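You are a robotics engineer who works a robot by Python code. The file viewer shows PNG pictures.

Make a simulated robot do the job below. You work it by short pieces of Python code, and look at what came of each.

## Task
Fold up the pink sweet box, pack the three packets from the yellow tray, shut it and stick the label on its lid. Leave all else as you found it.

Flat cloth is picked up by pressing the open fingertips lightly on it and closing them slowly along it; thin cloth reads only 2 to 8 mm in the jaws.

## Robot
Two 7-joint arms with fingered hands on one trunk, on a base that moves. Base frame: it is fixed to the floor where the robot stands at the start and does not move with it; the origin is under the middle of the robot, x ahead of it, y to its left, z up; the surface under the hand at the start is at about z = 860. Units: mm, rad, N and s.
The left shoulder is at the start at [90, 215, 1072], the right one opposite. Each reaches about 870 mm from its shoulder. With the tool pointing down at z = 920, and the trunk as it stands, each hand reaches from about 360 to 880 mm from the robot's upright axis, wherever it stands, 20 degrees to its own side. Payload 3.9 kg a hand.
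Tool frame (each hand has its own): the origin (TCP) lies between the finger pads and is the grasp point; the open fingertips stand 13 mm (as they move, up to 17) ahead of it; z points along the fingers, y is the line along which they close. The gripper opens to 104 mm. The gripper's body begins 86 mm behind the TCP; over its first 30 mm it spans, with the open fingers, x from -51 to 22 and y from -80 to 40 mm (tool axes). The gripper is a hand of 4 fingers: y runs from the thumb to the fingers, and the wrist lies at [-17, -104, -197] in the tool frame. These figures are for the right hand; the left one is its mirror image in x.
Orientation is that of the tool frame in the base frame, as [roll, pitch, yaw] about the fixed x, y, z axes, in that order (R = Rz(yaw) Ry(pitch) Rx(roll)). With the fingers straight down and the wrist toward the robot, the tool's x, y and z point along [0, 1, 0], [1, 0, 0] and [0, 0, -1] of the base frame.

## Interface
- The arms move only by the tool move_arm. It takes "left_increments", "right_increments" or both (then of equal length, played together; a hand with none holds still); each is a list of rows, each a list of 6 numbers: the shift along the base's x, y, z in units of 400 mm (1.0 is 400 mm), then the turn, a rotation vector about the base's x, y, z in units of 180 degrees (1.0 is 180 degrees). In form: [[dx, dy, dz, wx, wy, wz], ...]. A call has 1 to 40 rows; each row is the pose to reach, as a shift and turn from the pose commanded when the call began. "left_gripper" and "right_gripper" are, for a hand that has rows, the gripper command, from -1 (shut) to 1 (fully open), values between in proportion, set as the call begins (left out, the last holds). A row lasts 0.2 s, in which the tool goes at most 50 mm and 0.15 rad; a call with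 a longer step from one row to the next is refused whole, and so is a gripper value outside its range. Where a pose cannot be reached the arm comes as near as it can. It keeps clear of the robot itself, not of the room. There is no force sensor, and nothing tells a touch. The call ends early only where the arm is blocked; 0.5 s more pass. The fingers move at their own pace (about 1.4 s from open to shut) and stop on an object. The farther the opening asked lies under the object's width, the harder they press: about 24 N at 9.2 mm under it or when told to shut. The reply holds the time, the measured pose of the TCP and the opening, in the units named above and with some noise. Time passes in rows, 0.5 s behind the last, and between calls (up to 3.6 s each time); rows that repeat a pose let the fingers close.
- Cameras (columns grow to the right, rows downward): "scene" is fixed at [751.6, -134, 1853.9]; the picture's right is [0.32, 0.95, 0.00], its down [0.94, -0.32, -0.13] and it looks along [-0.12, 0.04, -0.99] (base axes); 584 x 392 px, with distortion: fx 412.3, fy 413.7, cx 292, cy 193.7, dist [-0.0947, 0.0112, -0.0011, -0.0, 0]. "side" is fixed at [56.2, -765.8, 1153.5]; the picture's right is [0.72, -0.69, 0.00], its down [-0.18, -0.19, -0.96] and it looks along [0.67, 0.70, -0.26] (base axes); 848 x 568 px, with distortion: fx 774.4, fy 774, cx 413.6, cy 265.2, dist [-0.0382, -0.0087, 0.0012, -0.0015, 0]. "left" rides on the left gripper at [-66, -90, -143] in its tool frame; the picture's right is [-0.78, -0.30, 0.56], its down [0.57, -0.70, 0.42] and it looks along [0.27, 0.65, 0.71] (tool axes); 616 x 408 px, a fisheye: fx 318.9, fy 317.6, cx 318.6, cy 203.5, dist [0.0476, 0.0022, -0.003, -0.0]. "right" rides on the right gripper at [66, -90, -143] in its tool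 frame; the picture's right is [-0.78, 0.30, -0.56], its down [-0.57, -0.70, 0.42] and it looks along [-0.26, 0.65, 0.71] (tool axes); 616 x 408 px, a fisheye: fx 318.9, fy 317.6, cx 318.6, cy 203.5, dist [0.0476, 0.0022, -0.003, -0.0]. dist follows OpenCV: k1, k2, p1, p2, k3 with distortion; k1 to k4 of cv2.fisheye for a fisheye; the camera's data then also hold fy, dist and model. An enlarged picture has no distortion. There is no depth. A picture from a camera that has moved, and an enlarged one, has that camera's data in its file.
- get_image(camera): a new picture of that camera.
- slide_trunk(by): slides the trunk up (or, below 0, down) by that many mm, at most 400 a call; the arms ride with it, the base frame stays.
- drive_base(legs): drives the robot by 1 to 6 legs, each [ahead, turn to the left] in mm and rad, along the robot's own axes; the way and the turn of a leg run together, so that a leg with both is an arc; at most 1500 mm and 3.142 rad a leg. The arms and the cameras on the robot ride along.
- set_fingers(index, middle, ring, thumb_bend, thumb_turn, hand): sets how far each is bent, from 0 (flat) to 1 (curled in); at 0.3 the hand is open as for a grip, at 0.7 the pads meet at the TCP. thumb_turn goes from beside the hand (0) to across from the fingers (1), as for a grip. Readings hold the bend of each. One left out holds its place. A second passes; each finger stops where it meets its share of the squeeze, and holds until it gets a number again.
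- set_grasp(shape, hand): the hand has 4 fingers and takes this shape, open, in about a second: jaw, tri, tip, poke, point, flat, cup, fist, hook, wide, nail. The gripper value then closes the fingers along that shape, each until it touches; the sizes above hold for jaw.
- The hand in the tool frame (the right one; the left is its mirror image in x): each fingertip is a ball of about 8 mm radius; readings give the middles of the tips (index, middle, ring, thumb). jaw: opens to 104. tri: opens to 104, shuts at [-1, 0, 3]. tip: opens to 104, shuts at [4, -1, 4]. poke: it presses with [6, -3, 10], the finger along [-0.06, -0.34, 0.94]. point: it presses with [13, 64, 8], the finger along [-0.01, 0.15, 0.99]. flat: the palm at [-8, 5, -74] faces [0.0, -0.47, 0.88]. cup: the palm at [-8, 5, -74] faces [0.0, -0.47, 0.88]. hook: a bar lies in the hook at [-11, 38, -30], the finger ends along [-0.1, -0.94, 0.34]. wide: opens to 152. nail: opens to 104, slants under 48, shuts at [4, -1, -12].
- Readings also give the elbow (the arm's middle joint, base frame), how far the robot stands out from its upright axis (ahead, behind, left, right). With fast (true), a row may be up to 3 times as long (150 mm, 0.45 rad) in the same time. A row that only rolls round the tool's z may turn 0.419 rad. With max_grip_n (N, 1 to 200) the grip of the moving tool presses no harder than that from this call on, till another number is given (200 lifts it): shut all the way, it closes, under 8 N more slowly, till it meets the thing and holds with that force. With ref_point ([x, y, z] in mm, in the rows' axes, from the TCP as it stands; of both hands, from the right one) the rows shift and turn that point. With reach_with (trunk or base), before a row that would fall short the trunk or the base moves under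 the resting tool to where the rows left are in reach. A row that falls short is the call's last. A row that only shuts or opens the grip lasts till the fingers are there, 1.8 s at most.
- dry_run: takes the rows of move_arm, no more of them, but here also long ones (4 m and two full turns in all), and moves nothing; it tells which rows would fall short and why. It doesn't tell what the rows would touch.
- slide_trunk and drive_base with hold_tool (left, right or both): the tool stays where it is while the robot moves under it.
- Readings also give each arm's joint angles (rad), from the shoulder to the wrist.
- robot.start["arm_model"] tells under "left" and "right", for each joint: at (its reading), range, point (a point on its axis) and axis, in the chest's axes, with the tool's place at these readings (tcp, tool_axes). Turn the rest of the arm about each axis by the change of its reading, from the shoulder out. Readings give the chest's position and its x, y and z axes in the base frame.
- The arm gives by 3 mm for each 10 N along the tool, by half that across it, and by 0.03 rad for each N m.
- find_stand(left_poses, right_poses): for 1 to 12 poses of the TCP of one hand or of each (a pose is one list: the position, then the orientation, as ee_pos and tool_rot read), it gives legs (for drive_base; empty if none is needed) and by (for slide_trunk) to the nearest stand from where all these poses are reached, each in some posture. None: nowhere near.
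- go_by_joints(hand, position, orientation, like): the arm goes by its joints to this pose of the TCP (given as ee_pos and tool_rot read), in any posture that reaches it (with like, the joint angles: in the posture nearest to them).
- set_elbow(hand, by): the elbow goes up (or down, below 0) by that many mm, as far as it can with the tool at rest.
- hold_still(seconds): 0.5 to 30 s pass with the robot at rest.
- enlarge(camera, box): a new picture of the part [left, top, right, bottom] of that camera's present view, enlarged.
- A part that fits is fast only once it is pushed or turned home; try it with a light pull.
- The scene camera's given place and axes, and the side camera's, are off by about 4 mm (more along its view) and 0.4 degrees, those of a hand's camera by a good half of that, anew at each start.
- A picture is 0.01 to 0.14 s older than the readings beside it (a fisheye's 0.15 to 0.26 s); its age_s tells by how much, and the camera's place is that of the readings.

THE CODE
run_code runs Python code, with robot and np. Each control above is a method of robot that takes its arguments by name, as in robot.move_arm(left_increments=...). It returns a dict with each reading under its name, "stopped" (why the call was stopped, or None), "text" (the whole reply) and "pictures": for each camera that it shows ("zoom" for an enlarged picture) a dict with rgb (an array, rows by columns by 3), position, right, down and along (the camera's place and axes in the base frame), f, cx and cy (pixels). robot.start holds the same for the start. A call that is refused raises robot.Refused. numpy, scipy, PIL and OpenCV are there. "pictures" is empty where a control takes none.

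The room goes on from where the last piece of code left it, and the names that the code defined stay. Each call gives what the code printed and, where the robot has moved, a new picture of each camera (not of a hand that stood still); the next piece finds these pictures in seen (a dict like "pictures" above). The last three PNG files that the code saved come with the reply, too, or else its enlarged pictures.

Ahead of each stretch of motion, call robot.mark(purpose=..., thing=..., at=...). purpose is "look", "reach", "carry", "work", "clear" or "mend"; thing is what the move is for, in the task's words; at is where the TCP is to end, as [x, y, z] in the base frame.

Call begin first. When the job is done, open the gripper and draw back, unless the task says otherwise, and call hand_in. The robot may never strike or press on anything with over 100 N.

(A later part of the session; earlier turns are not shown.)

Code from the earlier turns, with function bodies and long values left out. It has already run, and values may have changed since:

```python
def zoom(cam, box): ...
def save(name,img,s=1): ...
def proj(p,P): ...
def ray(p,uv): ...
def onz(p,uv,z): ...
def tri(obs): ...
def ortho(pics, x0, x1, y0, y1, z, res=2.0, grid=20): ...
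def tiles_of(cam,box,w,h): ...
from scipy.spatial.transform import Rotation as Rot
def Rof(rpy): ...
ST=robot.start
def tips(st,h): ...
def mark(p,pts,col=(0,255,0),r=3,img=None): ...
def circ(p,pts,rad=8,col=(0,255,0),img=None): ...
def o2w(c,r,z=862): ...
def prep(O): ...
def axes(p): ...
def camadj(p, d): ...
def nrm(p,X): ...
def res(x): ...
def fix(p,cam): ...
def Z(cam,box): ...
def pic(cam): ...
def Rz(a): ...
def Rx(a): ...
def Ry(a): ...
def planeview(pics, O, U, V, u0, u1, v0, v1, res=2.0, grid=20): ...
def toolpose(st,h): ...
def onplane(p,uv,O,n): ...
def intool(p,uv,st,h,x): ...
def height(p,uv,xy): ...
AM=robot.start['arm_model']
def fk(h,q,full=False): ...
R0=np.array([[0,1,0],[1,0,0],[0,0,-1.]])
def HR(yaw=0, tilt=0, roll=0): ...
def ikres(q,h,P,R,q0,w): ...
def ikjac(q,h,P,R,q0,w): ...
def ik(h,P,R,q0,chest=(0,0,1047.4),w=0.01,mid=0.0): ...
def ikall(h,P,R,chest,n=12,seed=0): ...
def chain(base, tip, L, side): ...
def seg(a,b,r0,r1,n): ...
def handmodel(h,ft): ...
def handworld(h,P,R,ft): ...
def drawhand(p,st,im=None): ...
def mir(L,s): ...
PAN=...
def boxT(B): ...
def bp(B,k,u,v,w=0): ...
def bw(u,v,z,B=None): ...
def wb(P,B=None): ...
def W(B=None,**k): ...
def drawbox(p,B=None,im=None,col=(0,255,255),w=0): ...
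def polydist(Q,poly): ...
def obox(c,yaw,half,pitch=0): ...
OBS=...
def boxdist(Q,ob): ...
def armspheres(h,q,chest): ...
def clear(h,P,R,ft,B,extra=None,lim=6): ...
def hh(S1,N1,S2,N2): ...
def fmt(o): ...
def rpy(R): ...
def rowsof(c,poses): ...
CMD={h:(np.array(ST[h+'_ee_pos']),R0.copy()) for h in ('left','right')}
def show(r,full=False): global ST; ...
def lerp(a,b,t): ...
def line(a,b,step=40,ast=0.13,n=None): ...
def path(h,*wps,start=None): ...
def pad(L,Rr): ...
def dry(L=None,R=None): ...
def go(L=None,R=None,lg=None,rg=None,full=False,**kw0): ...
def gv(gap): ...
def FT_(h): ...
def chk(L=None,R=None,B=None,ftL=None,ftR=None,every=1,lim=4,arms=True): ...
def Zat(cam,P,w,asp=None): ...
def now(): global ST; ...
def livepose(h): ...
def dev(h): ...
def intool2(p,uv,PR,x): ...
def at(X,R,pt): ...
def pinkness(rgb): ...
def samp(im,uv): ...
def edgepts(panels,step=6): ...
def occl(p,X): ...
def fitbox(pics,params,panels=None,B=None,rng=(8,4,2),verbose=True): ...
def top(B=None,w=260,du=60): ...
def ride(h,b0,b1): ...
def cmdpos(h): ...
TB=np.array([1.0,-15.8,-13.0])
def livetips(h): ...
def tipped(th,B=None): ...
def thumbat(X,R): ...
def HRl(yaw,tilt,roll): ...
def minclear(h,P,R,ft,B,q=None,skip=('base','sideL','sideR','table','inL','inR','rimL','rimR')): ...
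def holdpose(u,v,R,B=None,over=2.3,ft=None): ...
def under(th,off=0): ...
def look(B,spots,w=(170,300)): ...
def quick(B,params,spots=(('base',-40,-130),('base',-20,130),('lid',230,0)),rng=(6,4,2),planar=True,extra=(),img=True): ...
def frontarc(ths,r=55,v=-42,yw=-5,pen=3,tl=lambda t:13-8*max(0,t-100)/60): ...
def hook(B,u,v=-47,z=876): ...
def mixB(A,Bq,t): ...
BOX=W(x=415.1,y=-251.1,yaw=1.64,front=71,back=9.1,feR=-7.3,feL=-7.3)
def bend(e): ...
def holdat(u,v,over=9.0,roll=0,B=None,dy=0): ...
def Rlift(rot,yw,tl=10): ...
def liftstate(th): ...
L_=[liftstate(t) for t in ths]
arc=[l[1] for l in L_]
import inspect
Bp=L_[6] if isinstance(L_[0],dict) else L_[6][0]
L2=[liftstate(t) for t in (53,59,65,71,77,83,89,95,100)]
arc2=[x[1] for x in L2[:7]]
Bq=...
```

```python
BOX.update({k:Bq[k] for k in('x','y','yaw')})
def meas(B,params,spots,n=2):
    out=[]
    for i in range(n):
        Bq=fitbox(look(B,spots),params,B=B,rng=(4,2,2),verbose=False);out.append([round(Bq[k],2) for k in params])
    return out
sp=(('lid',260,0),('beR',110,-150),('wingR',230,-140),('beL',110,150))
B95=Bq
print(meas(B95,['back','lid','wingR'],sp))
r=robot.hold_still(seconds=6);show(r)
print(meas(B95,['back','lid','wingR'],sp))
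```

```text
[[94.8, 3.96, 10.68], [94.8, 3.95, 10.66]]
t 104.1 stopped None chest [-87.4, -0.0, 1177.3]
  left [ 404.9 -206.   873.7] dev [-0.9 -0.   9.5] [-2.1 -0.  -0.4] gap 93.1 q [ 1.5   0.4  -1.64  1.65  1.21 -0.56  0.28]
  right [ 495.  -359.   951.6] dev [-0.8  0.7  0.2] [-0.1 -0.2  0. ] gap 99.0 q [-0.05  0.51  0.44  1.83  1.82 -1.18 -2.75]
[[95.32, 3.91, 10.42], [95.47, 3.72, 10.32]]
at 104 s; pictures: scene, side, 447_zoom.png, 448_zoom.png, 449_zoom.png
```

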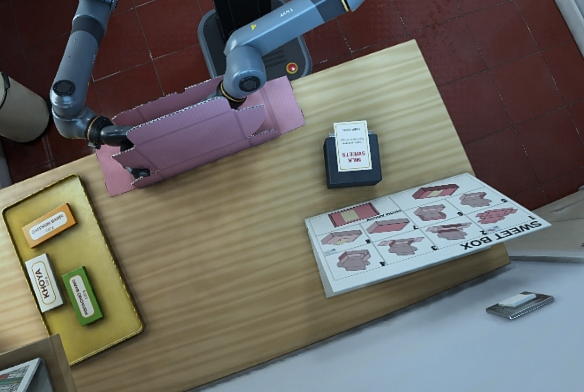

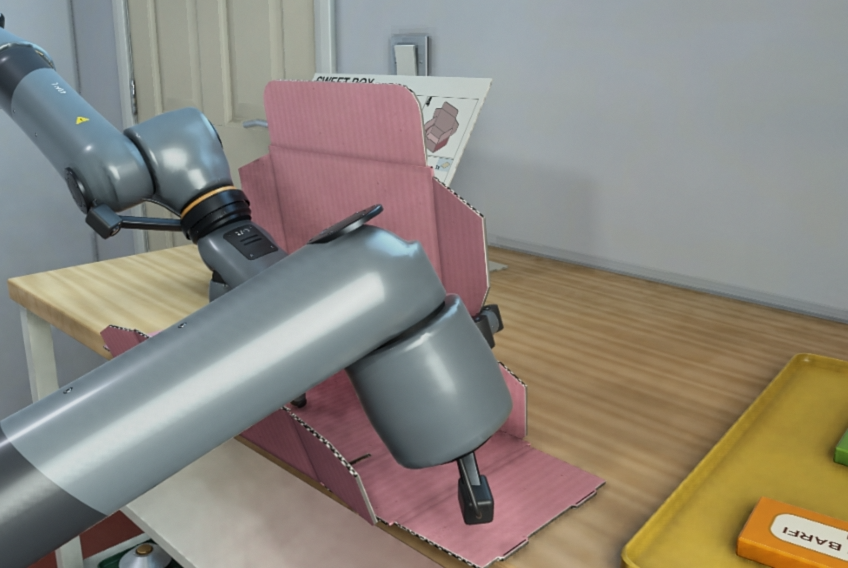

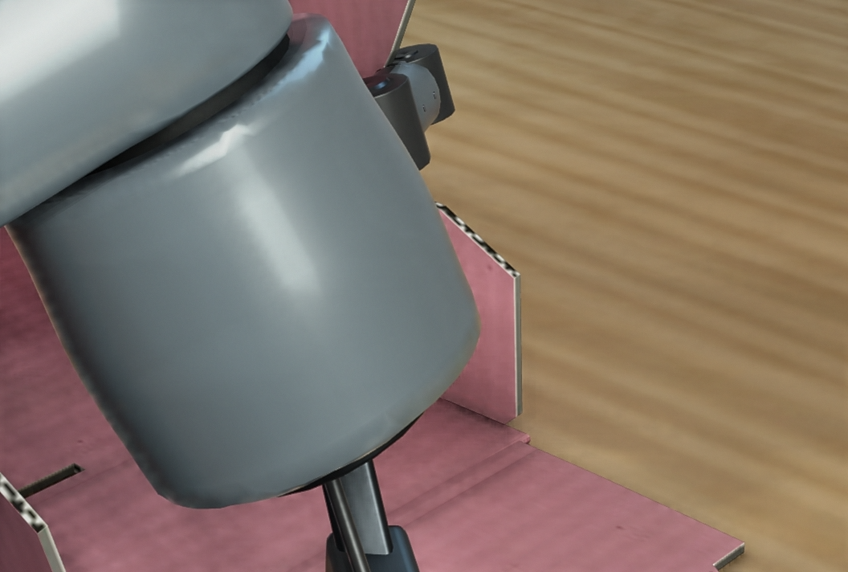

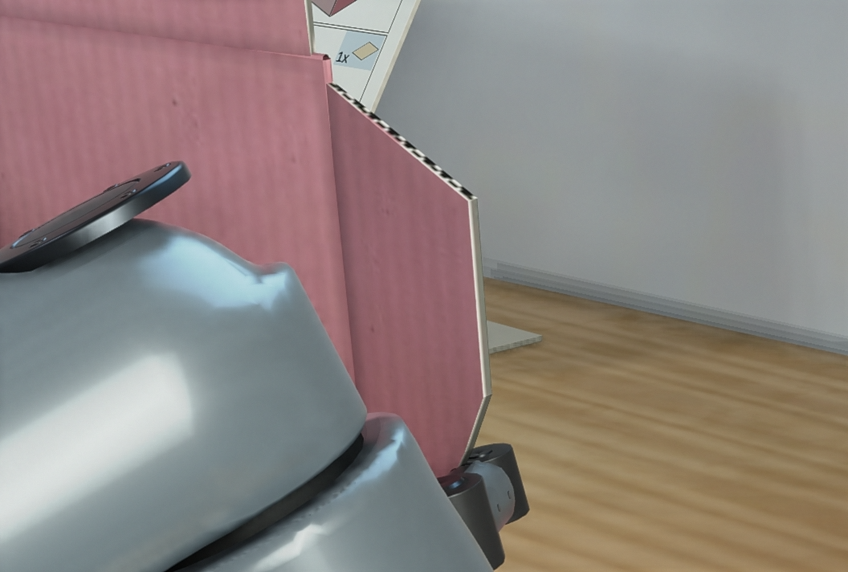

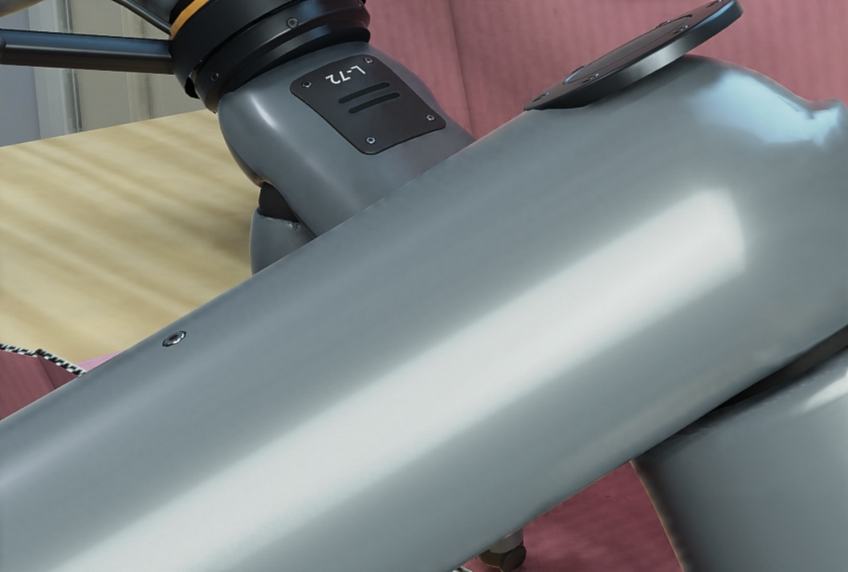

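```python
Bc=W(back=95.3,lid=3.8,wingR=10.4)
P,R=livepose('right');X=P+R@TB;T=boxT(Bc)['wingR'];print('thumb in wing',(X-T[1])@T[0])
chk([CMD['left']],[CMD['right']],B=Bc,lim=25)
def lift2(th,rot,yw,u=168,v=-126,tl=10):
    B=W(back=th,lid=4+0.05*(th-95),wingR=10.5+0.1*(th-95));return B,thumbat(bp(B,'wingR',u,v,-9.9),Rlift(rot,yw,tl))
for th,roll,rot,yw in ((95,6,91,97),(105,16,98,97),(115,26,105,97),(125,34,110,97)):
    B,p=lift2(th,rot,yw);print(th,p[0].round(0))
    chk([holdat(-14,48,roll=roll)],[p],B=B,lim=12)
```

```text
thumb in wing [ 166.728 -129.911   -6.817]
0  |L thumbtip/base:-8 indextip/table:-8 indextip/base:-7 index/base:-6 thumbtip/table:-5 index/table:-3 thumb/base:-2 thumb/table:1 thumbtip/sideL:2 thumb/sideL:5 middle/base:23 wrist/wingL:24 |R thumb/wingR:-5 thumbtip/wingR:-1 ringtip/lid:12 middletip/lid:13 ring/lid:14 thumbtip/lid:15 cam/inR:15 thumbtip/beR:16 thumb/beR:16 middle/lid:16 thumbtip/back:17 cam/table:18 indextip/back:20 thumb/lid:20 indextip/lid:20 thumb/back:22 middletip/back:24 index/back:24 index/lid:24 | HH (16, 'ring', 'middletip')
q end [ 1.5   0.38 -1.65  1.63  1.22 -0.58  0.28] [-0.05  0.51  0.43  1.83  1.82 -1.18 -2.75]
95 [ 498. -359.  955.]
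0  |L thumbtip/base:-8 indextip/table:-8 indextip/base:-7 index/base:-6 thumbtip/table:-5 index/table:-3 thumb/base:-2 thumb/table:1 thumbtip/sideL:2 thumb/sideL:5 |R thumb/wingR:-6 thumbtip/wingR:1 ringtip/lid:11 middletip/lid:12 | HH (17, 'ring', 'middletip')
q end [ 1.5   0.38 -1.65  1.63  1.21 -0.58  0.28] [-0.03  0.51  0.44  1.82  1.83 -1.18 -2.77]
105 [ 481. -359.  954.]
0  |L indextip/table:-9 index/base:-7 thumbtip/base:-7 indextip/base:-6 index/table:-4 thumbtip/table:-4 thumb/base:-1 thumb/table:2 thumbtip/sideL:2 thumb/sideL:6 |R thumb/wingR:-6 cam/inR:-1 thumbtip/wingR:1 cam/table:4 ringtip/lid:9 ring/lid:12 | HH (15, 'ring', 'middletip')
q end [ 1.45  0.38 -1.65  1.7   0.85 -0.67  0.46] [-0.08  0.44  0.49  1.83  1.89 -1.21 -2.93]
115 [ 465. -360.  950.]
0  |L indextip/table:-10 index/base:-8 thumbtip/base:-6 indextip/base:-5 index/table:-5 thumbtip/table:-3 thumb/base:-0 thumbtip/sideL:3 thumb/table:3 thumb/sideL:7 |R IK!5,0.02 cam/inR:-19 thumb/wingR:-6 cam/table:-5 thumbtip/wingR:1 wrist/feR:4 ringtip/lid:8 ring/lid:10 palm/feR:11 | HH (13, 'ring', 'middletip')
q end [ 1.38  0.37 -1.65  1.74  0.56 -0.78  0.56] [ 0.15  0.01  0.85  1.87  1.58 -1.64 -2.98]
125 [ 450. -360.  942.]
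0  |L indextip/table:-10 index/base:-9 index/table:-6 indextip/base:-5 thumbtip/base:-5 thumbtip/table:-2 thumb/base:0 wrist/tuck:1 wrist/lid:1 wrist/wingL:2 thumb/table:3 thumbtip/sideL:3 palm/lid:6 thumb/sideL:7 ring/lid:7 |R IK!18,0.08 wrist/feR:-14 palm/feR:-8 thumb/wingR:-6 cam/inR:-6 thumbtip/wingR:1 cam/table:2 ringtip/lid:5 cam/feR:6 ring/lid:7 palm/front:10 | HH (10, 'ring', 'middletip')
q end [ 1.35  0.34 -1.68  1.75  0.36 -0.87  0.61] [ 0.19 -0.07  0.95  1.91  1.57 -1.74 -2.98]
at 104 s; pictures: none, as the robot has not moved
```

```python
rel=[lift2(th,rot,yw,u,v) for th,rot,yw,u,v in ((87,83,93,168,-130),(79,76,89,169,-131),(71,68,85,170,-132),(63,62,82,171,-134))]
rel=[(W(b,lid=2,wingR=5),thumbat(bp(W(b,lid=2,wingR=5),'wingR',u,v,-9.9),p[1])) for (b,p),(u,v) in zip(rel,((168,-130),(169,-131),(170,-132),(171,-134)))]
chk(None,[x[1] for x in rel],B=[x[0] for x in rel],lim=8)
robot.mark(purpose='clear',thing='back wall of the pink sweet box',at=[float(x) for x in rel[-1][1][0].round(0)])
go(None,[x[1] for x in rel])
Bq=quick(W(back=63,lid=1,wingR=4),['back','lid','wingR'],spots=(('base',-40,-130),('base',-20,130),('lid',230,0),('beR',110,-150)))
print({k:round(v,1) for k,v in Bq.items()})
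P,R=livepose('right');X=P+R@TB;T=boxT(Bq)['wingR'];print('thumb in wing',(X-T[1])@T[0])
```

```text
0  |L thumbtip/base:-8 indextip/table:-8 indextip/base:-7 index/base:-6 thumbtip/table:-5 index/table:-3 thumb/base:-2 thumb/table:1 thumbtip/sideL:2 thumb/sideL:5 |R thumb/wingR:-4 thumbtip/wingR:1 
1  |L thumbtip/base:-8 indextip/table:-8 indextip/base:-7 index/base:-6 thumbtip/table:-5 index/table:-3 thumb/base:-2 thumb/table:1 thumbtip/sideL:2 thumb/sideL:5 |R thumb/wingR:-3 thumbtip/wingR:1 
2  |L thumbtip/base:-8 indextip/table:-8 indextip/base:-7 index/base:-6 thumbtip/table:-5 index/table:-3 thumb/base:-2 thumb/table:1 thumbtip/sideL:2 thumb/sideL:5 |R thumb/wingR:-3 thumbtip/wingR:1 
3  |L thumbtip/base:-8 indextip/table:-8 indextip/base:-7 index/base:-6 thumbtip/table:-5 index/table:-3 thumb/base:-2 thumb/table:1 thumbtip/sideL:2 thumb/sideL:5 |R thumb/wingR:-2 thumbtip/wingR:1 
q end [ 1.5   0.38 -1.65  1.63  1.22 -0.58  0.28] [ 0.2   0.68  0.29  1.6   1.75 -1.18 -2.15]
Traceback (most recent call last):
  File "code66", line 6, in <module>
    go(None,[x[1] for x in rel])
    ~~^^^^^^^^^^^^^^^^^^^^^^^^^^
  File "code14", line 32, in go
    r=robot.move_arm(**kw)
Refused: row 3 steps farther than a row can; nothing moved
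at 104 s; pictures: scene, side
```

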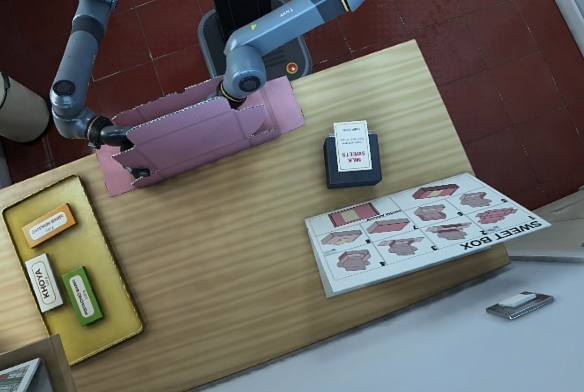

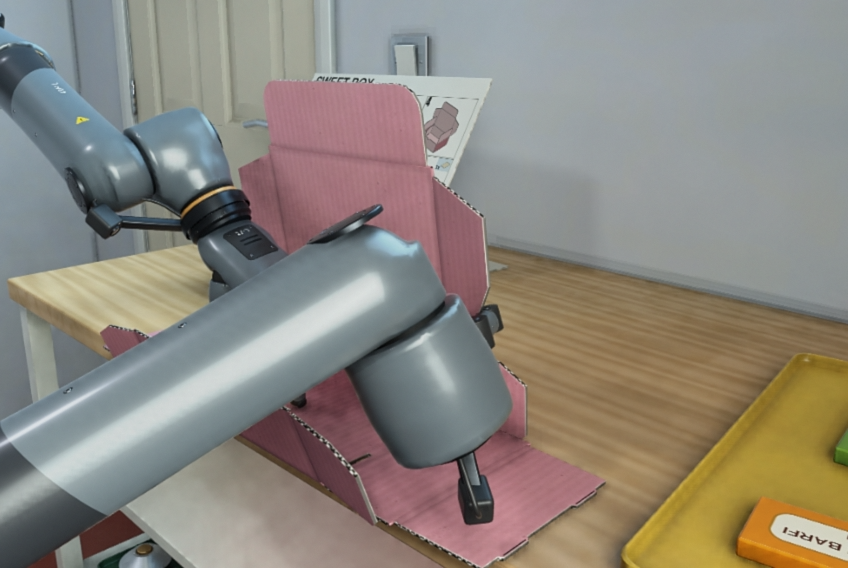

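```python
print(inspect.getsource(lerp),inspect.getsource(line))
def resamp(h,poses,step=40,rot=0.135,start=None):
    """even resampling of a polyline of poses so that each row is within the limits"""
    Q=[start or CMD[h]]+list(poses)
    c=[0]
    for a,b in zip(Q[:-1],Q[1:]):
        c.append(c[-1]+max(np.linalg.norm(b[0]-a[0])/step,Rot.from_matrix(b[1]@a[1].T).magnitude()/rot,1e-6))
    n=int(np.ceil(c[-1]-1e-6));out=[]
    for s in np.linspace(0,c[-1],n+1)[1:]:
        i=min(np.searchsorted(c,s-1e-9)-1,len(Q)-2);i=max(i,0);f=(s-c[i])/(c[i+1]-c[i]);a,b=Q[i],Q[i+1]
        out.append((a[0]+(b[0]-a[0])*f,Rot.from_rotvec(Rot.from_matrix(b[1]@a[1].T).as_rotvec()*f).as_matrix()@a[1]))
    return out
pp=resamp('right',[x[1] for x in rel],20);print(len(pp))
go(None,pp)
Bq=quick(W(back=63,lid=1,wingR=4),['back','lid','wingR'],spots=(('base',-40,-130),('base',-20,130),('lid',230,0),('beR',110,-150)))
print({k:round(v,1) for k,v in Bq.items()})
P,R=livepose('right');X=P+R@TB;T=boxT(Bq)['wingR'];print('thumb in wing',(X-T[1])@T[0])
```

```text
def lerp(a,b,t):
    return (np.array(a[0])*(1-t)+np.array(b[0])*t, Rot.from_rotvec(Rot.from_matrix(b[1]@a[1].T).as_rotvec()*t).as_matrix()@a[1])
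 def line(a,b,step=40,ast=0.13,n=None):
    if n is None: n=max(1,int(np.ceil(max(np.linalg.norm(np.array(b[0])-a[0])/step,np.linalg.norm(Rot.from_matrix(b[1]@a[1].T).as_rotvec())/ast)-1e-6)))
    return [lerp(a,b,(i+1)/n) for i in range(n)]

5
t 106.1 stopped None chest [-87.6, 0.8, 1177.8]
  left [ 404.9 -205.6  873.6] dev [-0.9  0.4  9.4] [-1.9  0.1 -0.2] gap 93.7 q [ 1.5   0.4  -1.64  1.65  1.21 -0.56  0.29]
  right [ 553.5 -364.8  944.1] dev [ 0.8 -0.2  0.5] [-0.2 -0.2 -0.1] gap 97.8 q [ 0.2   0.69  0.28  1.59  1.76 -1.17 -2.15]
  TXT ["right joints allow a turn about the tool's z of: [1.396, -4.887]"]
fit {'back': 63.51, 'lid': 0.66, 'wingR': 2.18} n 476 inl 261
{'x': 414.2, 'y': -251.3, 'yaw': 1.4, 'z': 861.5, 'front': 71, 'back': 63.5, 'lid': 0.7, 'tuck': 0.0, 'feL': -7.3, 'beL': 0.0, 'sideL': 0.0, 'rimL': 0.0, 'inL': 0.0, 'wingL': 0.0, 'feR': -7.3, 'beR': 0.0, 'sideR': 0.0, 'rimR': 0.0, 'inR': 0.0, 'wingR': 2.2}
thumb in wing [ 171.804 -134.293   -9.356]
at 106 s; pictures: scene, right, side, a.png, b.png
```

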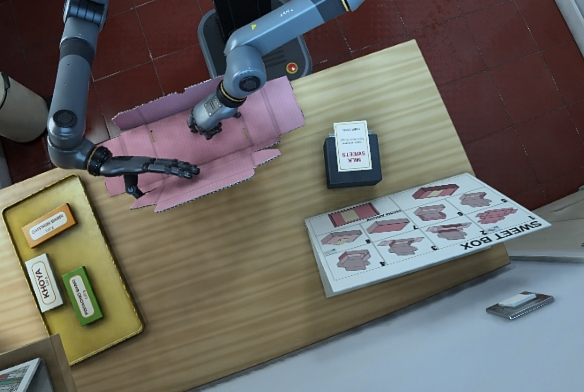

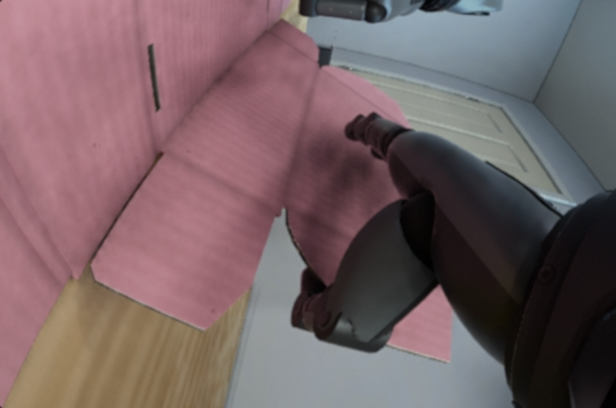

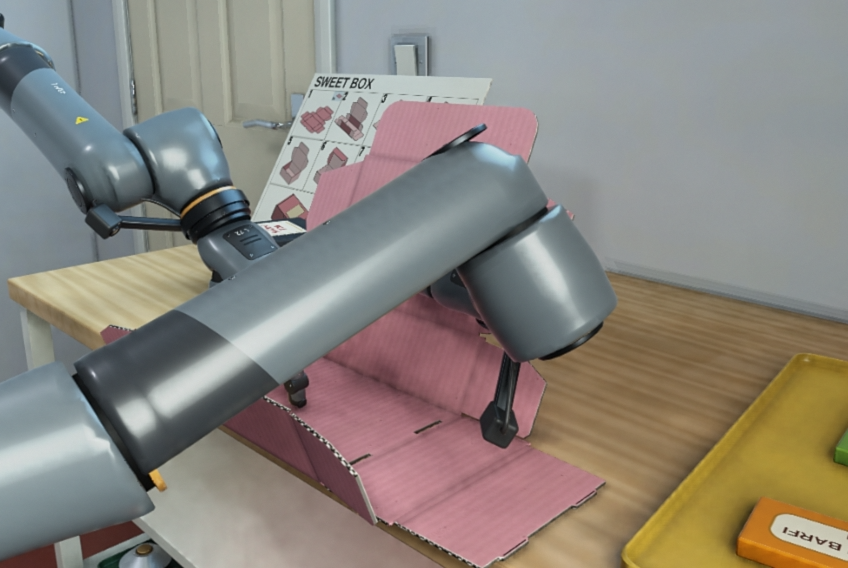

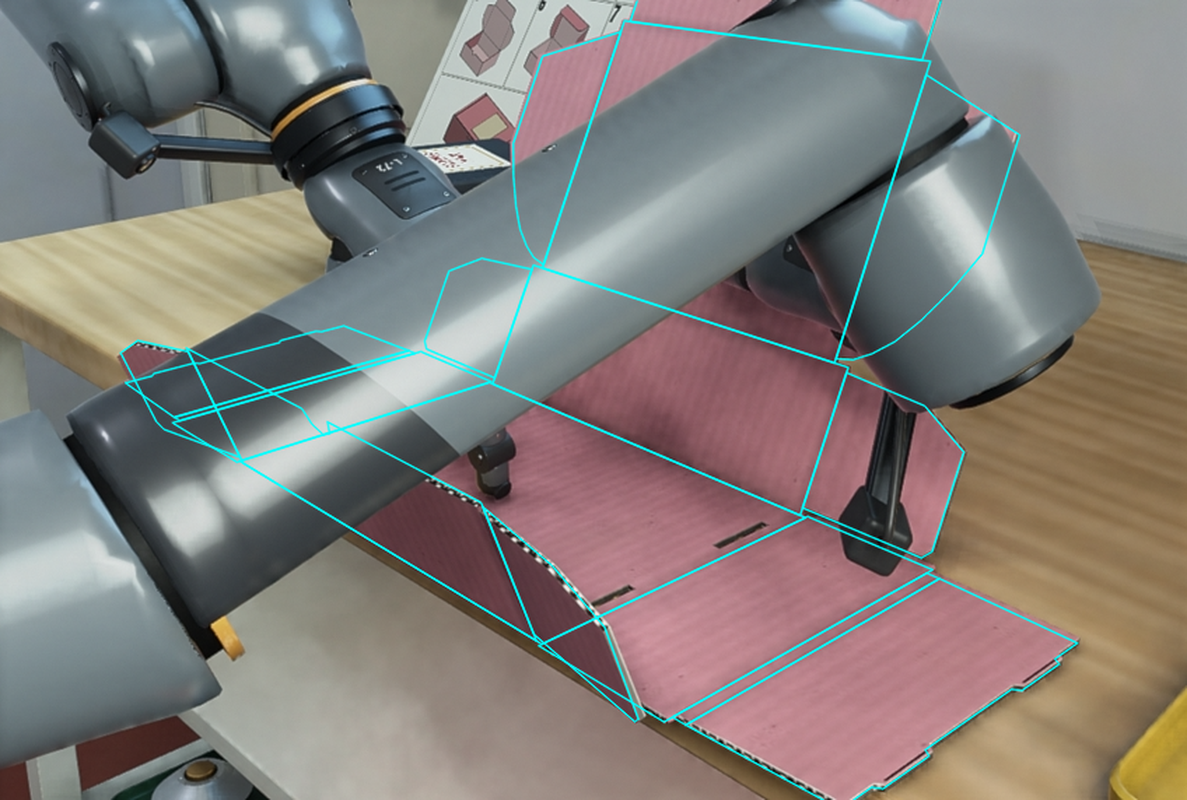

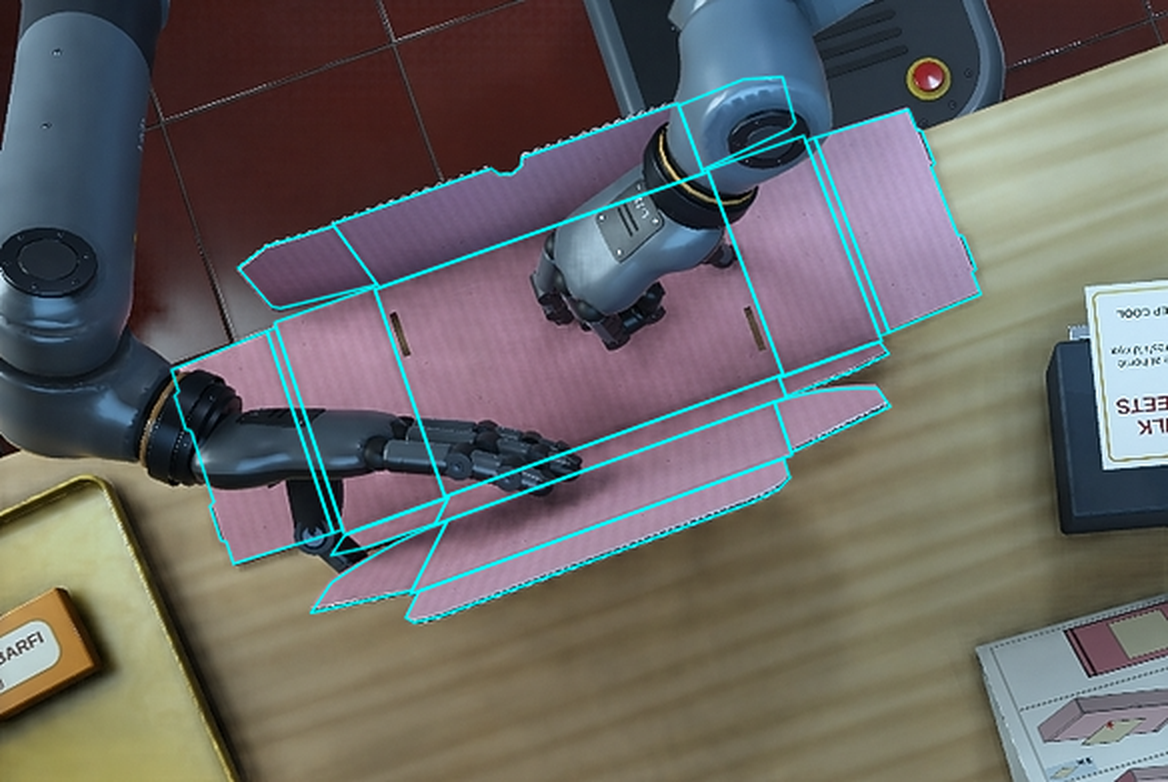

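```python
BOX.update({k:Bq[k] for k in('x','y','yaw')})
print(livetips('right'))
print([ (j['range']) for j in robot.start['arm_model']['right']['joints']] if 'joints' in robot.start['arm_model']['right'] else robot.start['arm_model']['right'])
```

```text
[[ 16.822  94.993 -24.677]
 [-11.128 105.632 -18.796]
 [-39.306  96.88  -23.638]
 [  0.983 -16.485 -12.725]]
{'at': [0.7395, 2.56005, -0.82327, 1.91079, -0.63303, 0.88296, 2.86653], 'range': [[-1.15192, 2.96706], [-0.40143, 2.56563], [-2.56563, 2.56563], [0.03491, 2.51327], [-2.86234, 2.86234], [-2.00713, 2.00713], [-3.00197, 3.00197]], 'point': [[69.8, -153.4, 0.1], [83.7, -221.3, 5.2], [46.5, -273.2, 64.0], [-13.9, -407.3, 206.2], [89.3, -451.2, 220.5], [328.8, -440.5, 216.8], [361.9, -440.4, 172.8]], 'axis': [[0.0, -0.9553, 0.2956], [-0.7388, -0.1992, -0.6439], [-0.4286, -0.5984, 0.6769], [0.1881, 0.6737, 0.7146], [0.976, -0.2093, -0.0596], [0.2164, 0.9625, 0.1638], [0.6017, 0.0006, -0.7987]], 'slides': [False, False, False, False, False, False, False], 'tcp': [433.2, -423.5, 20.2], 'tool_axes': [[-0.0005, 1.0, 0.0004], [1.0, 0.0005, -0.0001], [-0.0001, 0.0004, -1.0]]}
at 106 s; pictures: scene, side
```

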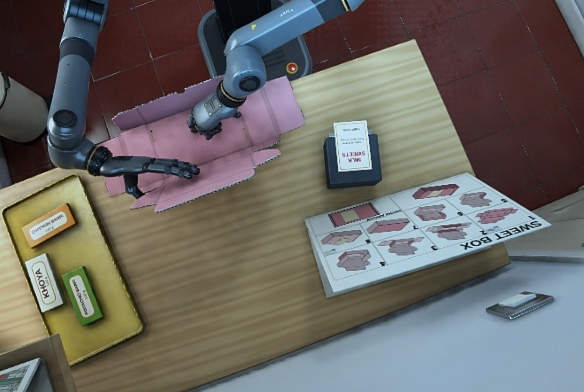

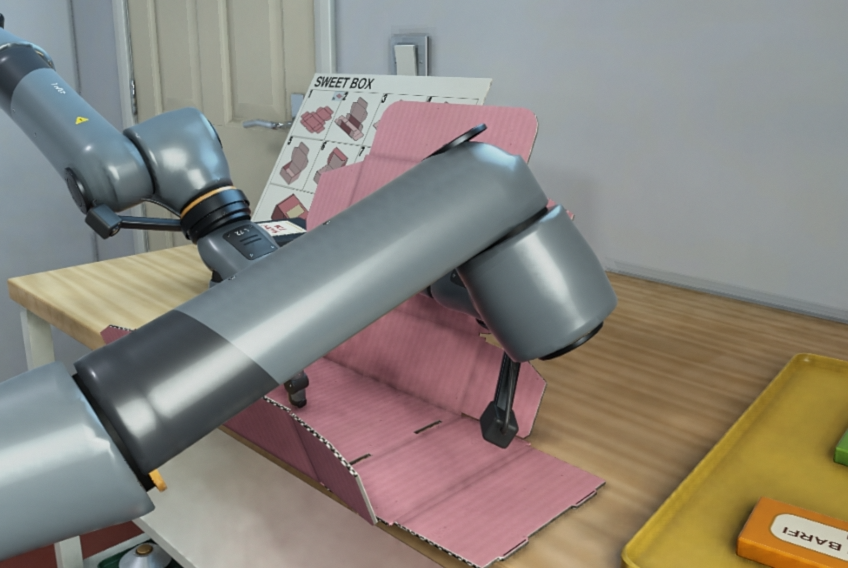

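```python
import time
def othersph(h,pose=None,ft=None,q=None,chest=None):
    pose=pose or CMD[h];chest=ST['chest position'] if chest is None else chest
    S,N=handworld(h,pose[0],pose[1],FT_(h) if ft is None else ft)
    q=ik(h,pose[0],pose[1],np.array(ST[h+'_joint angles']) if q is None else q,chest,0.03)[0]
    return np.vstack([S,armspheres(h,q,chest)])
PB={k:(np.mean(v[3],0),np.linalg.norm(np.array(v[3])-np.mean(v[3],0),axis=1).max()) for k,v in PAN.items()}
def hinge(x): return np.maximum(x,0)
def nrm(x): return np.sqrt((x*x).sum())
def kres(h,q,k,chest):
    p,r,PP,AA=fk(h,q,True);p=p+chest;PP=PP+chest;S0_=k['_S'];s=1 if h=='left' else -1
    hs=PP[5]+s*62*AA[5];t6=np.linspace(0,1,6)[:,None];t3=np.array([.33,.66,1])[:,None]
    C=np.vstack([S0_[:,:3]@r.T+p,hs+(PP[4]-hs)*t6,PP[4]+(PP[3]-PP[4])*t3]);rad=k['_r'];res=[]
    mg=k.get('m',8);M=k.get('M',{})
    for kk,(R,t) in k['_T'].items():
        m=M.get(kk,mg)
        if m is None: res.append(0.);continue
        Q=(C-t)@R;near=(np.abs(Q[:,2])<rad+m+2)&(np.linalg.norm(Q[:,:2]-PB[kk][0],axis=1)<PB[kk][1]+rad+m+2)
        res.append(nrm(hinge(m-(polydist(Q[near],PAN[kk][3])-1.5-rad[near]))) if near.any() else 0.)
    for kk,ob in OBS.items():
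        m=M.get(kk,mg if kk=='table' else 15)
        res.append(0. if m is None else nrm(hinge(m-(boxdist(C,ob)-rad))))
    O=k.get('O')
    res.append(0. if O is None else nrm(hinge(k.get('hh',18)-(np.linalg.norm(C[:,None]-O[None,:,:3],axis=-1)-rad[:,None]-O[:,3]).min(1))))
    rg=np.array(AM[h]['range']);res+=list(60*(hinge(rg[:,0]+.2-q)+hinge(q-rg[:,1]+.2)))
    for (pan,pt,nom,tol) in k.get('touch',[]):
        X=p+r@pt
        e=(X if pan is None else (X-k['_T'][pan][1])@k['_T'][pan][0])-np.array(nom,float)
        res+=list(3*np.sign(e)*hinge(np.abs(e)-np.array(tol,float)))+list(0.15*e)
    if 'R' in k: res+=list(k.get('wR',3.)*Rot.from_matrix(r@k['R'].T).as_rotvec())
    if 'fn' in k: res+=list(k['fn'](p,r))
    return np.array(res),np.r_[p,r.ravel()]
def plan(h,keys,ft=None,qs=None,start=None,chest=None,it=40,wq=6.,wp=0.04,wr=10.,verbose=True):
    """keys: dicts(B, touch, R, guess(P,R), m, M, O, ft); start=(q,) joint state before the first key"""
    chest=np.array(ST['chest position'] if chest is None else chest,float);ft=FT_(h) if ft is None else ft
    q0=np.array(ST[h+'_joint angles']) if start is None else start
    cache={}
    for k in keys:
        f=np.array(k.get('ft',ft));key=f.tobytes()
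        if key not in cache: cache[key]=handmodel(h,f)[0]
        k['_S']=cache[key];k['_r']=np.r_[k['_S'][:,3],np.linspace(40,42,6),46,48,50];k['_T']=boxT(k['B'])
    n=len(keys)
    if qs is None:
        qs=[];q=q0 if q0 is not False else np.array(ST[h+'_joint angles'])
        for k in keys: q=ik(h,k['guess'][0],k['guess'][1],q,chest,0.03)[0];qs.append(q)
    qs=np.array(qs,float);free=q0 is False
    if not free: p,r=fk(h,q0);f0=np.r_[p+chest,r.ravel()]
    wf=np.r_[[wp]*3,[wr/1.414]*9]
    def cost(qs):
        ev=[kres(h,q,k,chest) for q,k in zip(qs,keys)];F=np.array([e[1] for e in ev]);Q=qs
        if not free: F=np.vstack([f0,F]);Q=np.vstack([q0,qs])
        return sum((e[0]**2).sum() for e in ev)+((np.diff(F,axis=0)*wf)**2).sum()+((np.diff(Q,axis=0)*wq)**2).sum(),ev
    c,ev=cost(qs);lam=30.
    for _ in range(it):
        H=np.zeros((7*n,7*n));g=np.zeros(7*n);JF=[]
        for i,k in enumerate(keys):
            d=[kres(h,qs[i]+1e-4*e,k,chest) for e in np.eye(7)]
            J=np.array([(x[0]-ev[i][0])/1e-4 for x in d]).T;JF.append(np.vstack([np.array([(x[1]-ev[i][1])/1e-4*wf for x in d]).T,wq*np.eye(7)]))
            s=slice(7*i,7*i+7);H[s,s]+=J.T@J;g[s]+=J.T@ev[i][0]
        for i in range(n):
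            s=slice(7*i,7*i+7)
            if i==0:
                if free: continue
                r_=np.r_[(ev[0][1]-f0)*wf,wq*(qs[0]-q0)];H[s,s]+=JF[0].T@JF[0];g[s]+=JF[0].T@r_
            else:
                t=slice(7*i-7,7*i);r_=np.r_[(ev[i][1]-ev[i-1][1])*wf,wq*(qs[i]-qs[i-1])];A,Bm=JF[i],JF[i-1]
                H[s,s]+=A.T@A;H[t,t]+=Bm.T@Bm;H[s,t]-=A.T@Bm;H[t,s]-=Bm.T@A;g[s]+=A.T@r_;g[t]-=Bm.T@r_
        ok=False
        for _ in range(8):
            dq=-np.linalg.solve(H+lam*np.eye(7*n),g).reshape(n,7);c2,ev2=cost(qs+dq)
            if c2<c: ok=True;break
            lam*=4
        if not ok: break
        done=c-c2<1e-3*c and lam<100
        qs=qs+dq;c,ev=c2,ev2;lam=max(lam/3,1.)
        if done: break
    poses=[(e[1][:3],e[1][3:].reshape(3,3)) for e in ev]
    if verbose: print('cost',round(c,1));report(h,keys,poses,qs,ft,chest)
    return poses,qs,c
def hr_of(R):
    # yaw,tilt,roll of HR
    a=Rot.from_matrix(R@R0.T).as_euler('ZYX',degrees=True);return np.round([a[0],-a[1],a[2]])
def report(h,keys,poses,qs,ft,chest,lim=6):
    for i,(k,(P,R),q) in enumerate(zip(keys,poses,qs)):
        o,S,N=clear(h,P,R,k.get('ft',ft),k['B'],armspheres(h,q,chest),lim);s=''
        for (pan,pt,nom,tol) in k.get('touch',[]):
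            X=P+R@pt;s+=f" {pan}{np.round(X if pan is None else (X-k['_T'][pan][1])@k['_T'][pan][0])}"
        O=k.get('O');d=999 if O is None else (np.linalg.norm(S[:,None,:3]-O[None,:,:3],axis=-1)-S[:,3:4]-O[:,3]).min()
        print(i,k.get('n',''),P.round(0),hr_of(R),s,'|',fmt(o),f'HH{d:.0f}' if d<30 else '','q',q.round(1))
FR=np.array([[16.8,95.,-24.7],[-11.1,105.,-18.8],[-39.,96.9,-23.5],[1.,-16.,-12.8]])
OL=othersph('left')
def earB(nm,psi,B=None,s=35,r=52):
    B=B or BOX;wall='back' if nm[0]=='b' else 'front';e=psi if psi<10 else 10+.44*(psi-10)
    return W(B,**{nm:psi,wall:B[wall]+3.6*max(e,0)/r*np.cos(np.radians(psi))*s/13})
Bb=W(back=55)
t0=time.time();res={}
for fi in (0,1):
  for yw,tl,ro in ((90,-10,0),(70,-10,30),(100,0,-30)):
    keys=[]
    for psi in (0,25,50,75,100,130):
        B=earB('beR',psi,Bb);X=bp(B,'beR',112,-167,-9);R=HR(yw,tl,ro)
        keys.append(dict(B=B,touch=[('beR',FR[fi],(110,-166,-9),(10,6,0))],M={'beR':0},O=OL,guess=at(X,R,FR[fi]),n=psi))
    p,q,c=plan('right',keys,FR,start=False,it=25,verbose=False);res[fi,yw]=(p,q,c,keys);print(fi,yw,round(c,1),hr_of(p[0][1]),hr_of(p[-1][1]),round(time.time()-t0))
```

```text
0 90 547.8 [ 81. -16.  -0.] [ 99. -15. -11.] 3
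0 70 147.7 [ 56. -25.  20.] [ 51. -33.  32.] 5
0 100 221.6 [ 87. -14.  -7.] [ 97.  11. -31.] 8
1 90 68.9 [ 95. -22.   1.] [83. -5.  1.] 10
1 70 204.2 [59. -2. 21.] [ 81. -13.  30.] 12
1 100 72.1 [113. -21. -19.] [106.  -5. -31.] 14
at 106 s; pictures: none, as the robot has not moved
```

```python
p,q,c,keys=res[1,90];report('right',keys,p,q,FR,ST['chest position'])
resf={}
for fi in (0,1,2):
  for yw,tl,ro in ((90,-10,0),(60,-10,0),(60,-10,30),(70,-10,-30)):
    keys=[]
    for psi in (-7,20,50,75,100,130):
        B=earB('feR',psi,W(Bb,beR=68));X=bp(B,'feR',-110,-167,-9);R=HR(yw,tl,ro)
        keys.append(dict(B=B,touch=[('feR',FR[fi],(-109,-166,-9),(10,6,0))],M={'feR':0},O=OL,guess=at(X,R,FR[fi]),n=psi))
    p,q,c=plan('right',keys,FR,start=False,it=25,verbose=False);resf[fi,yw,ro]=(p,q,c,keys);print(fi,yw,ro,round(c,1),hr_of(p[0][1]),hr_of(p[-1][1]))
kb=min(resf,key=lambda k:resf[k][2]);p,q,c,keys=resf[kb];print(kb);report('right',keys,p,q,FR,ST['chest position'])
```

```text
0 0 [ 525. -526.  916.] [ 95. -22.   1.]  beR[ 120. -172.  -10.] | middle/beR:-5 middletip/beR:1  q [ 1.1  0.9 -0.6  0.5  1.4 -1.7 -1.9]
1 25 [ 498. -526.  918.] [ 93. -15.   0.]  beR[ 120. -172.   -9.] | middle/beR:-1 middletip/beR:0  q [ 1.   1.  -0.5  0.8  1.5 -1.8 -1.8]
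2 50 [ 474. -511.  914.] [ 92. -12.   0.]  beR[ 111. -166.   -9.] | middletip/beR:0 indextip/beR:1 middle/beR:1 index/beR:4  q [ 0.8  1.1 -0.4  1.   1.6 -1.7 -1.6]
3 75 [ 460. -492.  917.] [ 90. -10.   0.]  beR[ 110. -165.   -9.] | middletip/beR:-0 middle/beR:4 indextip/beR:6  q [ 0.7  1.2 -0.4  1.2  1.7 -1.7 -1.5]
4 100 [ 455. -469.  917.] [88. -8.  1.]  beR[ 110. -165.   -9.] | middletip/beR:-0 middle/beR:5 ringtip/beR:6  q [ 0.6  1.2 -0.3  1.3  1.7 -1.7 -1.4]
5 130 [ 460. -443.  910.] [83. -5.  1.]  beR[ 112. -162.   -9.] | ringtip/beR:-1 middletip/beR:0 ring/beR:4  q [ 0.6  1.2 -0.3  1.3  1.8 -1.6 -1.3]
0 90 0 11.8 [ 88.   5. -24.] [ 91.   4. -13.]
0 60 0 8.1 [53.  6. -8.] [59.  2. -2.]
0 60 30 24.4 [53. 17. 14.] [63. -4. 27.]
0 70 -30 7.3 [ 74. -15. -28.] [ 73. -10. -29.]
1 90 0 20.2 [ 86.  -1. -13.] [106.  -7.  -5.]
1 60 0 26.4 [ 57. -12.  -2.] [ 51. -18.   1.]
1 60 30 10.2 [48.  3. 41.] [55.  3. 45.]
1 70 -30 18.6 [ 76. -19. -29.] [ 69. -13. -27.]
2 90 0 109.0 [86. -5. -3.] [ 85. -14.  13.]
2 60 0 158.0 [58. -4.  4.] [49. -4. 23.]
2 60 30 69.2 [56. -1. 28.] [58. -8. 37.]
2 70 -30 1147.7 [ 70. -10. -30.] [ 71. -12. -30.]
(0, 70, -30)
0 -7 [ 317. -517.  901.] [ 74. -15. -28.]  feR[-109. -166.   -9.] | index/feR:-0 indextip/feR:0 middle/feR:5  q [-0.4  0.8  0.6  2.1  1.3 -1.5 -1.5]
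1 20 [ 338. -518.  911.] [ 71. -14. -29.]  feR[-112. -166.   -9.] | middle/feR:-0 indextip/feR:-0 index/feR:1  q [-0.3  0.9  0.6  2.1  1.3 -1.4 -1.5]
2 50 [ 361. -508.  914.] [ 69. -12. -30.]  feR[-110. -170.   -9.] | middle/feR:-0 indextip/feR:0 index/feR:1 middletip/feR:5  q [-0.3  0.9  0.5  2.   1.3 -1.4 -1.4]
3 75 [ 371. -487.  915.] [ 70. -11. -30.]  feR[-109. -165.   -9.] | indextip/feR:0 index/feR:1 middle/feR:2 middletip/feR:2  q [-0.3  0.8  0.5  2.1  1.3 -1.4 -1.4]
4 100 [ 374. -465.  917.] [ 71. -10. -30.]  feR[-109. -165.   -9.] | indextip/feR:-0 index/feR:1  q [-0.2  0.8  0.5  2.1  1.3 -1.4 -1.3]
5 130 [ 365. -439.  916.] [ 73. -10. -29.]  feR[-109. -165.   -9.] | indextip/feR:0 index/feR:0  q [-0.3  0.8  0.4  2.2  1.3 -1.4 -1.3]
at 106 s; pictures: none, as the robot has not moved
```

```python
res={}
for yw,tl,ro in ((105,-10,0),(110,-10,-20),(100,-10,15),(95,-5,-10)):
    keys=[]
    for psi,fi in ((0,0),(20,0),(45,0),(75,1),(100,1),(130,1)):
        B=earB('beR',psi,Bb);X=bp(B,'beR',112,-167,-9);R=HR(yw,tl,ro)
        keys.append(dict(B=B,touch=[('beR',FR[fi],(110,-167,-9),(12,7,0))],M={'beR':0,'table':6,'sideR':5,'inR':5,'rimR':5},O=OL,guess=at(X,R,FR[fi]),n=psi))
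    p,q,c=plan('right',keys,FR,start=False,it=30,verbose=False);res[yw]=(p,q,c,keys);print(yw,round(c,1),hr_of(p[0][1]),hr_of(p[-1][1]))
kb=min(res,key=lambda k:res[k][2]);p,q,c,keys=res[kb];print(kb);report('right',keys,p,q,FR,ST['chest position'])
```

```text
105 87.5 [ 68. -22.  11.] [101.  -4.  -2.]
110 355.4 [101. -21. -11.] [116. -22.  -9.]
100 84.3 [ 67. -21.  11.] [103.   1.  -3.]
95 84.3 [ 62. -24.  15.] [105.   3.  -3.]
100
0 0 [ 500. -518.  904.] [ 67. -21.  11.]  beR[ 122. -175.  -10.] | index/beR:-4 indextip/beR:1  q [ 1.2  0.9 -0.9  0.3  1.6 -1.7 -1.4]
1 20 [ 492. -521.  905.] [ 73. -14.   9.]  beR[ 122. -174.  -10.] | index/beR:-2 indextip/beR:1  q [ 1.2  0.9 -0.8  0.3  1.7 -1.7 -1.6]
2 45 [ 487. -510.  902.] [83. -7.  7.]  beR[ 118. -172.   -9.] | index/beR:-0 indextip/beR:0  q [ 1.1  1.  -0.8  0.4  1.8 -1.8 -1.7]
3 75 [ 472. -490.  901.] [95. -1.  4.]  beR[ 111. -162.   -9.] | middletip/beR:0 middle/beR:5  q [ 1.   1.  -0.8  0.6  1.9 -1.8 -1.8]
4 100 [ 479. -468.  902.] [101.   1.   1.]  beR[ 111. -165.   -9.] | ringtip/beR:-0 middletip/beR:-0 ring/beR:5 middle/beR:6  q [ 1.   1.1 -0.8  0.7  1.9 -1.8 -1.9]
5 130 [ 502. -439.  907.] [103.   1.  -3.]  beR[ 122. -168.   -9.] | ringtip/beR:-1 middletip/beR:0 ring/beR:3 middle/beR:6  q [ 1.   1.  -0.7  0.8  1.9 -1.8 -1.9]
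at 106 s; pictures: none, as the robot has not moved
```

```python
res={}
for rot,yw,tl in ((35,60,10),(20,50,10),(45,45,0),(10,70,30),(30,30,10),(0,45,20),(20,80,30)):
    keys=[]
    for psi in (0,25,50,75,100,130):
        B=earB('beR',psi,Bb);X=bp(B,'beR',112,-167,-9.9);R=Rlift(rot,yw,tl)
        keys.append(dict(B=B,touch=[('beR',FR[3],(110,-167,-9.9),(12,7,0))],M={'beR':0,'table':6,'sideR':5,'inR':5,'rimR':5},O=OL,guess=at(X,R,FR[3]),n=psi))
    p,q,c=plan('right',keys,FR,start=False,it=40,verbose=False);res[rot,yw]=(p,q,c,keys);print(rot,yw,round(c,1),hr_of(p[0][1]),hr_of(p[-1][1]))
kb=min(res,key=lambda k:res[k][2]);p,q,c,keys=res[kb];print(kb);report('right',keys,p,q,FR,ST['chest position'])
```

```text
35 60 25.2 [ 94.  30. -46.] [ 81.  22. -37.]
20 50 19.6 [ 95.  31. -45.] [ 86.  26. -35.]
45 45 222.5 [ 43.  60. -12.] [ 56.  29. -32.]
10 70 15.9 [ 93.  35. -34.] [ 89.  36. -22.]
30 30 320.7 [ 9. 19. 25.] [ 37.  36. -16.]
0 45 372.2 [15.  9. 31.] [49. 23. -2.]
20 80 13.1 [ 99.  30. -35.] [102.  33. -29.]
(20, 80)
0 0 [ 526. -403.  884.] [ 99.  30. -35.]  beR[ 109. -174.  -10.] | thumb/beR:-1 thumbtip/beR:0  q [ 0.6  0.8  0.2  0.8  1.8 -1.7 -2.1]
1 25 [ 504. -395.  899.] [100.  31. -33.]  beR[ 110. -167.  -10.] | thumbtip/beR:0 thumb/beR:2  q [ 0.5  0.8  0.3  1.   1.9 -1.7 -1.9]
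2 50 [ 486. -384.  910.] [101.  31. -31.]  beR[ 110. -166.  -10.] | thumbtip/beR:0 thumb/beR:5  q [ 0.4  0.8  0.3  1.1  1.9 -1.7 -1.9]
3 75 [ 474. -366.  918.] [101.  31. -30.]  beR[ 110. -166.  -10.] | thumbtip/beR:-0  q [ 0.4  0.8  0.3  1.3  2.  -1.7 -1.8]
4 100 [ 473. -344.  922.] [102.  32. -29.]  beR[ 110. -166.  -10.] | thumbtip/beR:-0  q [ 0.3  0.8  0.2  1.3  2.  -1.7 -1.7]
5 130 [ 483. -316.  919.] [102.  33. -29.]  beR[ 110. -166.  -10.] | thumbtip/beR:0 thumb/beR:4 HH18 q [ 0.4  0.7  0.2  1.4  1.9 -1.7 -1.7]
at 106 s; pictures: none, as the robot has not moved
```

```python
TBr=FR[3];Rg=HR(99,30,-35)
def ekeys(nm,psis,B0,pt,Rg,O,u=108,v=167,w=-9.9,tol=(10,6,0),M={}):
    ks=[];su=1 if nm[0]=='b' else -1;sv=1 if nm[2]=='L' else -1;sd=nm[2]
    for psi in psis:
        B=earB(nm,psi,B0,s=u-74,r=v-113);n=(su*u,sv*v,w)
        ks.append(dict(B=B,touch=[(nm,pt,n,tol)],M={nm:0,'table':6,'side'+sd:5,'in'+sd:5,'rim'+sd:5,'back':5,'front':5,'base':5,**M},O=O,guess=at(bp(B,nm,*n),Rg,pt),n=f'{nm}{psi}'))
    return ks
Bb=W(back=54)
k0=[dict(B=W(back=57),touch=[('wingR',TBr,(168,-139,-10),(2,2,0))],M={'wingR':-2},O=OL,guess=lerp(CMD['right'],at(bp(Bb,'beR',110,-170,-14),Rg,TBr),.2)),
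    dict(B=Bb,touch=[('back',TBr,(152,-157,-14),(4,4,1))],M={'wingR':3,'beR':3},O=OL,guess=lerp(CMD['right'],at(bp(Bb,'beR',110,-170,-14),Rg,TBr),.45)),
    dict(B=Bb,touch=[('back',TBr,(130,-172,-17),(4,4,1))],M={'wingR':3,'beR':3},O=OL,guess=lerp(CMD['right'],at(bp(Bb,'beR',110,-170,-14),Rg,TBr),.75)),
    dict(B=Bb,touch=[('back',TBr,(112,-173,-15),(3,3,1))],M={'wingR':3,'beR':2,'table':5},O=OL,guess=at(bp(Bb,'beR',110,-170,-14),Rg,TBr))]
keys=k0+ekeys('beR',(5,25,45,65,85,105,125,143,160),Bb,TBr,Rg,OL)
pE,qE,c=plan('right',keys,FR,it=40)
```

```text
cost 20.5
0  [ 560. -370.  933.] [ 98.  14. -60.]  wingR[ 167. -140.  -10.] | thumb/wingR:-0 thumbtip/wingR:0  q [ 0.3  0.7  0.3  1.5  1.8 -1.3 -2.2]
1  [ 557. -386.  915.] [ 99.  16. -56.]  back[ 152. -157.  -14.] |   q [ 0.3  0.7  0.3  1.3  1.8 -1.3 -2.2]
2  [ 547. -402.  896.] [ 99.  19. -53.]  back[ 131. -172.  -17.] | thumb/beR:3  q [ 0.4  0.7  0.3  1.2  1.8 -1.4 -2.2]
3  [ 534. -403.  883.] [100.  22. -50.]  back[ 113. -173.  -15.] | thumb/beR:2 thumbtip/beR:5  q [ 0.4  0.7  0.3  1.1  1.9 -1.5 -2.2]
4 beR5 [ 522. -403.  886.] [102.  25. -48.]  beR[ 108. -173.  -10.] | thumb/beR:-1 thumbtip/beR:0  q [ 0.4  0.7  0.3  1.1  1.9 -1.6 -2.2]
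5 beR25 [ 505. -396.  897.] [103.  27. -45.]  beR[ 108. -167.  -10.] | thumbtip/beR:0 thumb/beR:2  q [ 0.3  0.8  0.3  1.2  1.9 -1.6 -2.1]
6 beR45 [ 490. -388.  907.] [103.  29. -43.]  beR[ 108. -166.  -10.] | thumbtip/beR:0 thumb/beR:4  q [ 0.3  0.8  0.3  1.2  2.  -1.6 -2. ]
7 beR65 [ 479. -375.  914.] [102.  30. -41.]  beR[ 108. -166.  -10.] | thumbtip/beR:0 thumb/beR:5  q [ 0.3  0.8  0.3  1.3  2.  -1.6 -1.9]
8 beR85 [ 473. -358.  920.] [102.  32. -39.]  beR[ 108. -166.  -10.] | thumbtip/beR:0  q [ 0.2  0.8  0.3  1.4  2.  -1.6 -1.9]
9 beR105 [ 475. -339.  923.] [101.  34. -38.]  beR[ 108. -166.  -10.] | thumbtip/beR:-0 thumb/beR:6  q [ 0.2  0.8  0.3  1.4  2.  -1.5 -1.8]
10 beR125 [ 482. -321.  921.] [100.  35. -36.]  beR[ 108. -166.  -10.] | thumbtip/beR:0 thumb/beR:5 HH23 q [ 0.2  0.7  0.3  1.4  2.  -1.5 -1.8]
11 beR143 [ 492. -307.  916.] [ 99.  37. -35.]  beR[ 109. -166.  -10.] | thumbtip/beR:0 thumb/beR:3 HH18 q [ 0.3  0.7  0.2  1.4  2.  -1.5 -1.8]
12 beR160 [ 503. -296.  907.] [ 97.  38. -34.]  beR[ 108. -167.  -10.] | thumbtip/beR:0 thumb/beR:1 HH18 q [ 0.3  0.7  0.2  1.4  2.  -1.5 -1.8]
at 106 s; pictures: none, as the robot has not moved
```

```python
pp=resamp('right',pE[:4],22)
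dry(None,pp+resamp('right',pE[4:],22,start=pE[3]))
robot.mark(purpose='reach',thing='right back ear of the pink sweet box',at=[float(x) for x in pp[-1][0].round(0)])
go(None,pp)
Bq=quick(W(back=54,lid=0,wingR=0),['back','lid','wingR','beR','front'],spots=(('base',-40,-130),('base',-20,130),('lid',230,0),('beR',110,-150)),extra=[pic('right')])
print({k:round(v,1) for k,v in Bq.items()})
P,R=livepose('right');X=P+R@TBr;T=boxT(Bq)['beR'];print('thumb in ear',(X-T[1])@T[0])
```

```text
DRY ['every row is in reach']
t 107.4 stopped None chest [-87.7, 0.8, 1177.8]
  left [ 405.6 -206.1  873.4] dev [-0.2 -0.1  9.2] [-1.9 -0.1 -0.2] gap 93.7 q [ 1.5   0.4  -1.64  1.65  1.21 -0.56  0.29]
  right [ 532.7 -403.9  883.4] dev [-1.4 -1.4 -0.1] [-0.2  0.2  0.2] gap 98.1 q [ 0.37  0.75  0.26  1.13  1.88 -1.49 -2.19]
  TXT ["right joints allow a turn about the tool's z of: [1.571, -1.396]"]
fit {'back': 44.13, 'lid': 12.38, 'wingR': 20.33, 'beR': 0.82, 'front': 68.5} n 383 inl 168
{'x': 413.1, 'y': -251.5, 'yaw': 1.1, 'z': 861.5, 'front': 68.5, 'back': 44.1, 'lid': 12.4, 'tuck': 0.0, 'feL': -7.3, 'beL': 0.0, 'sideL': 0.0, 'rimL': 0.0, 'inL': 0.0, 'wingL': 0.0, 'feR': -7.3, 'beR': 0.8, 'sideR': 0.0, 'rimR': 0.0, 'inR': 0.0, 'wingR': 20.3}
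thumb in ear [ 115.2   -173.68    -8.808]
at 107 s; pictures: scene, right, side, a.png, b.png
```

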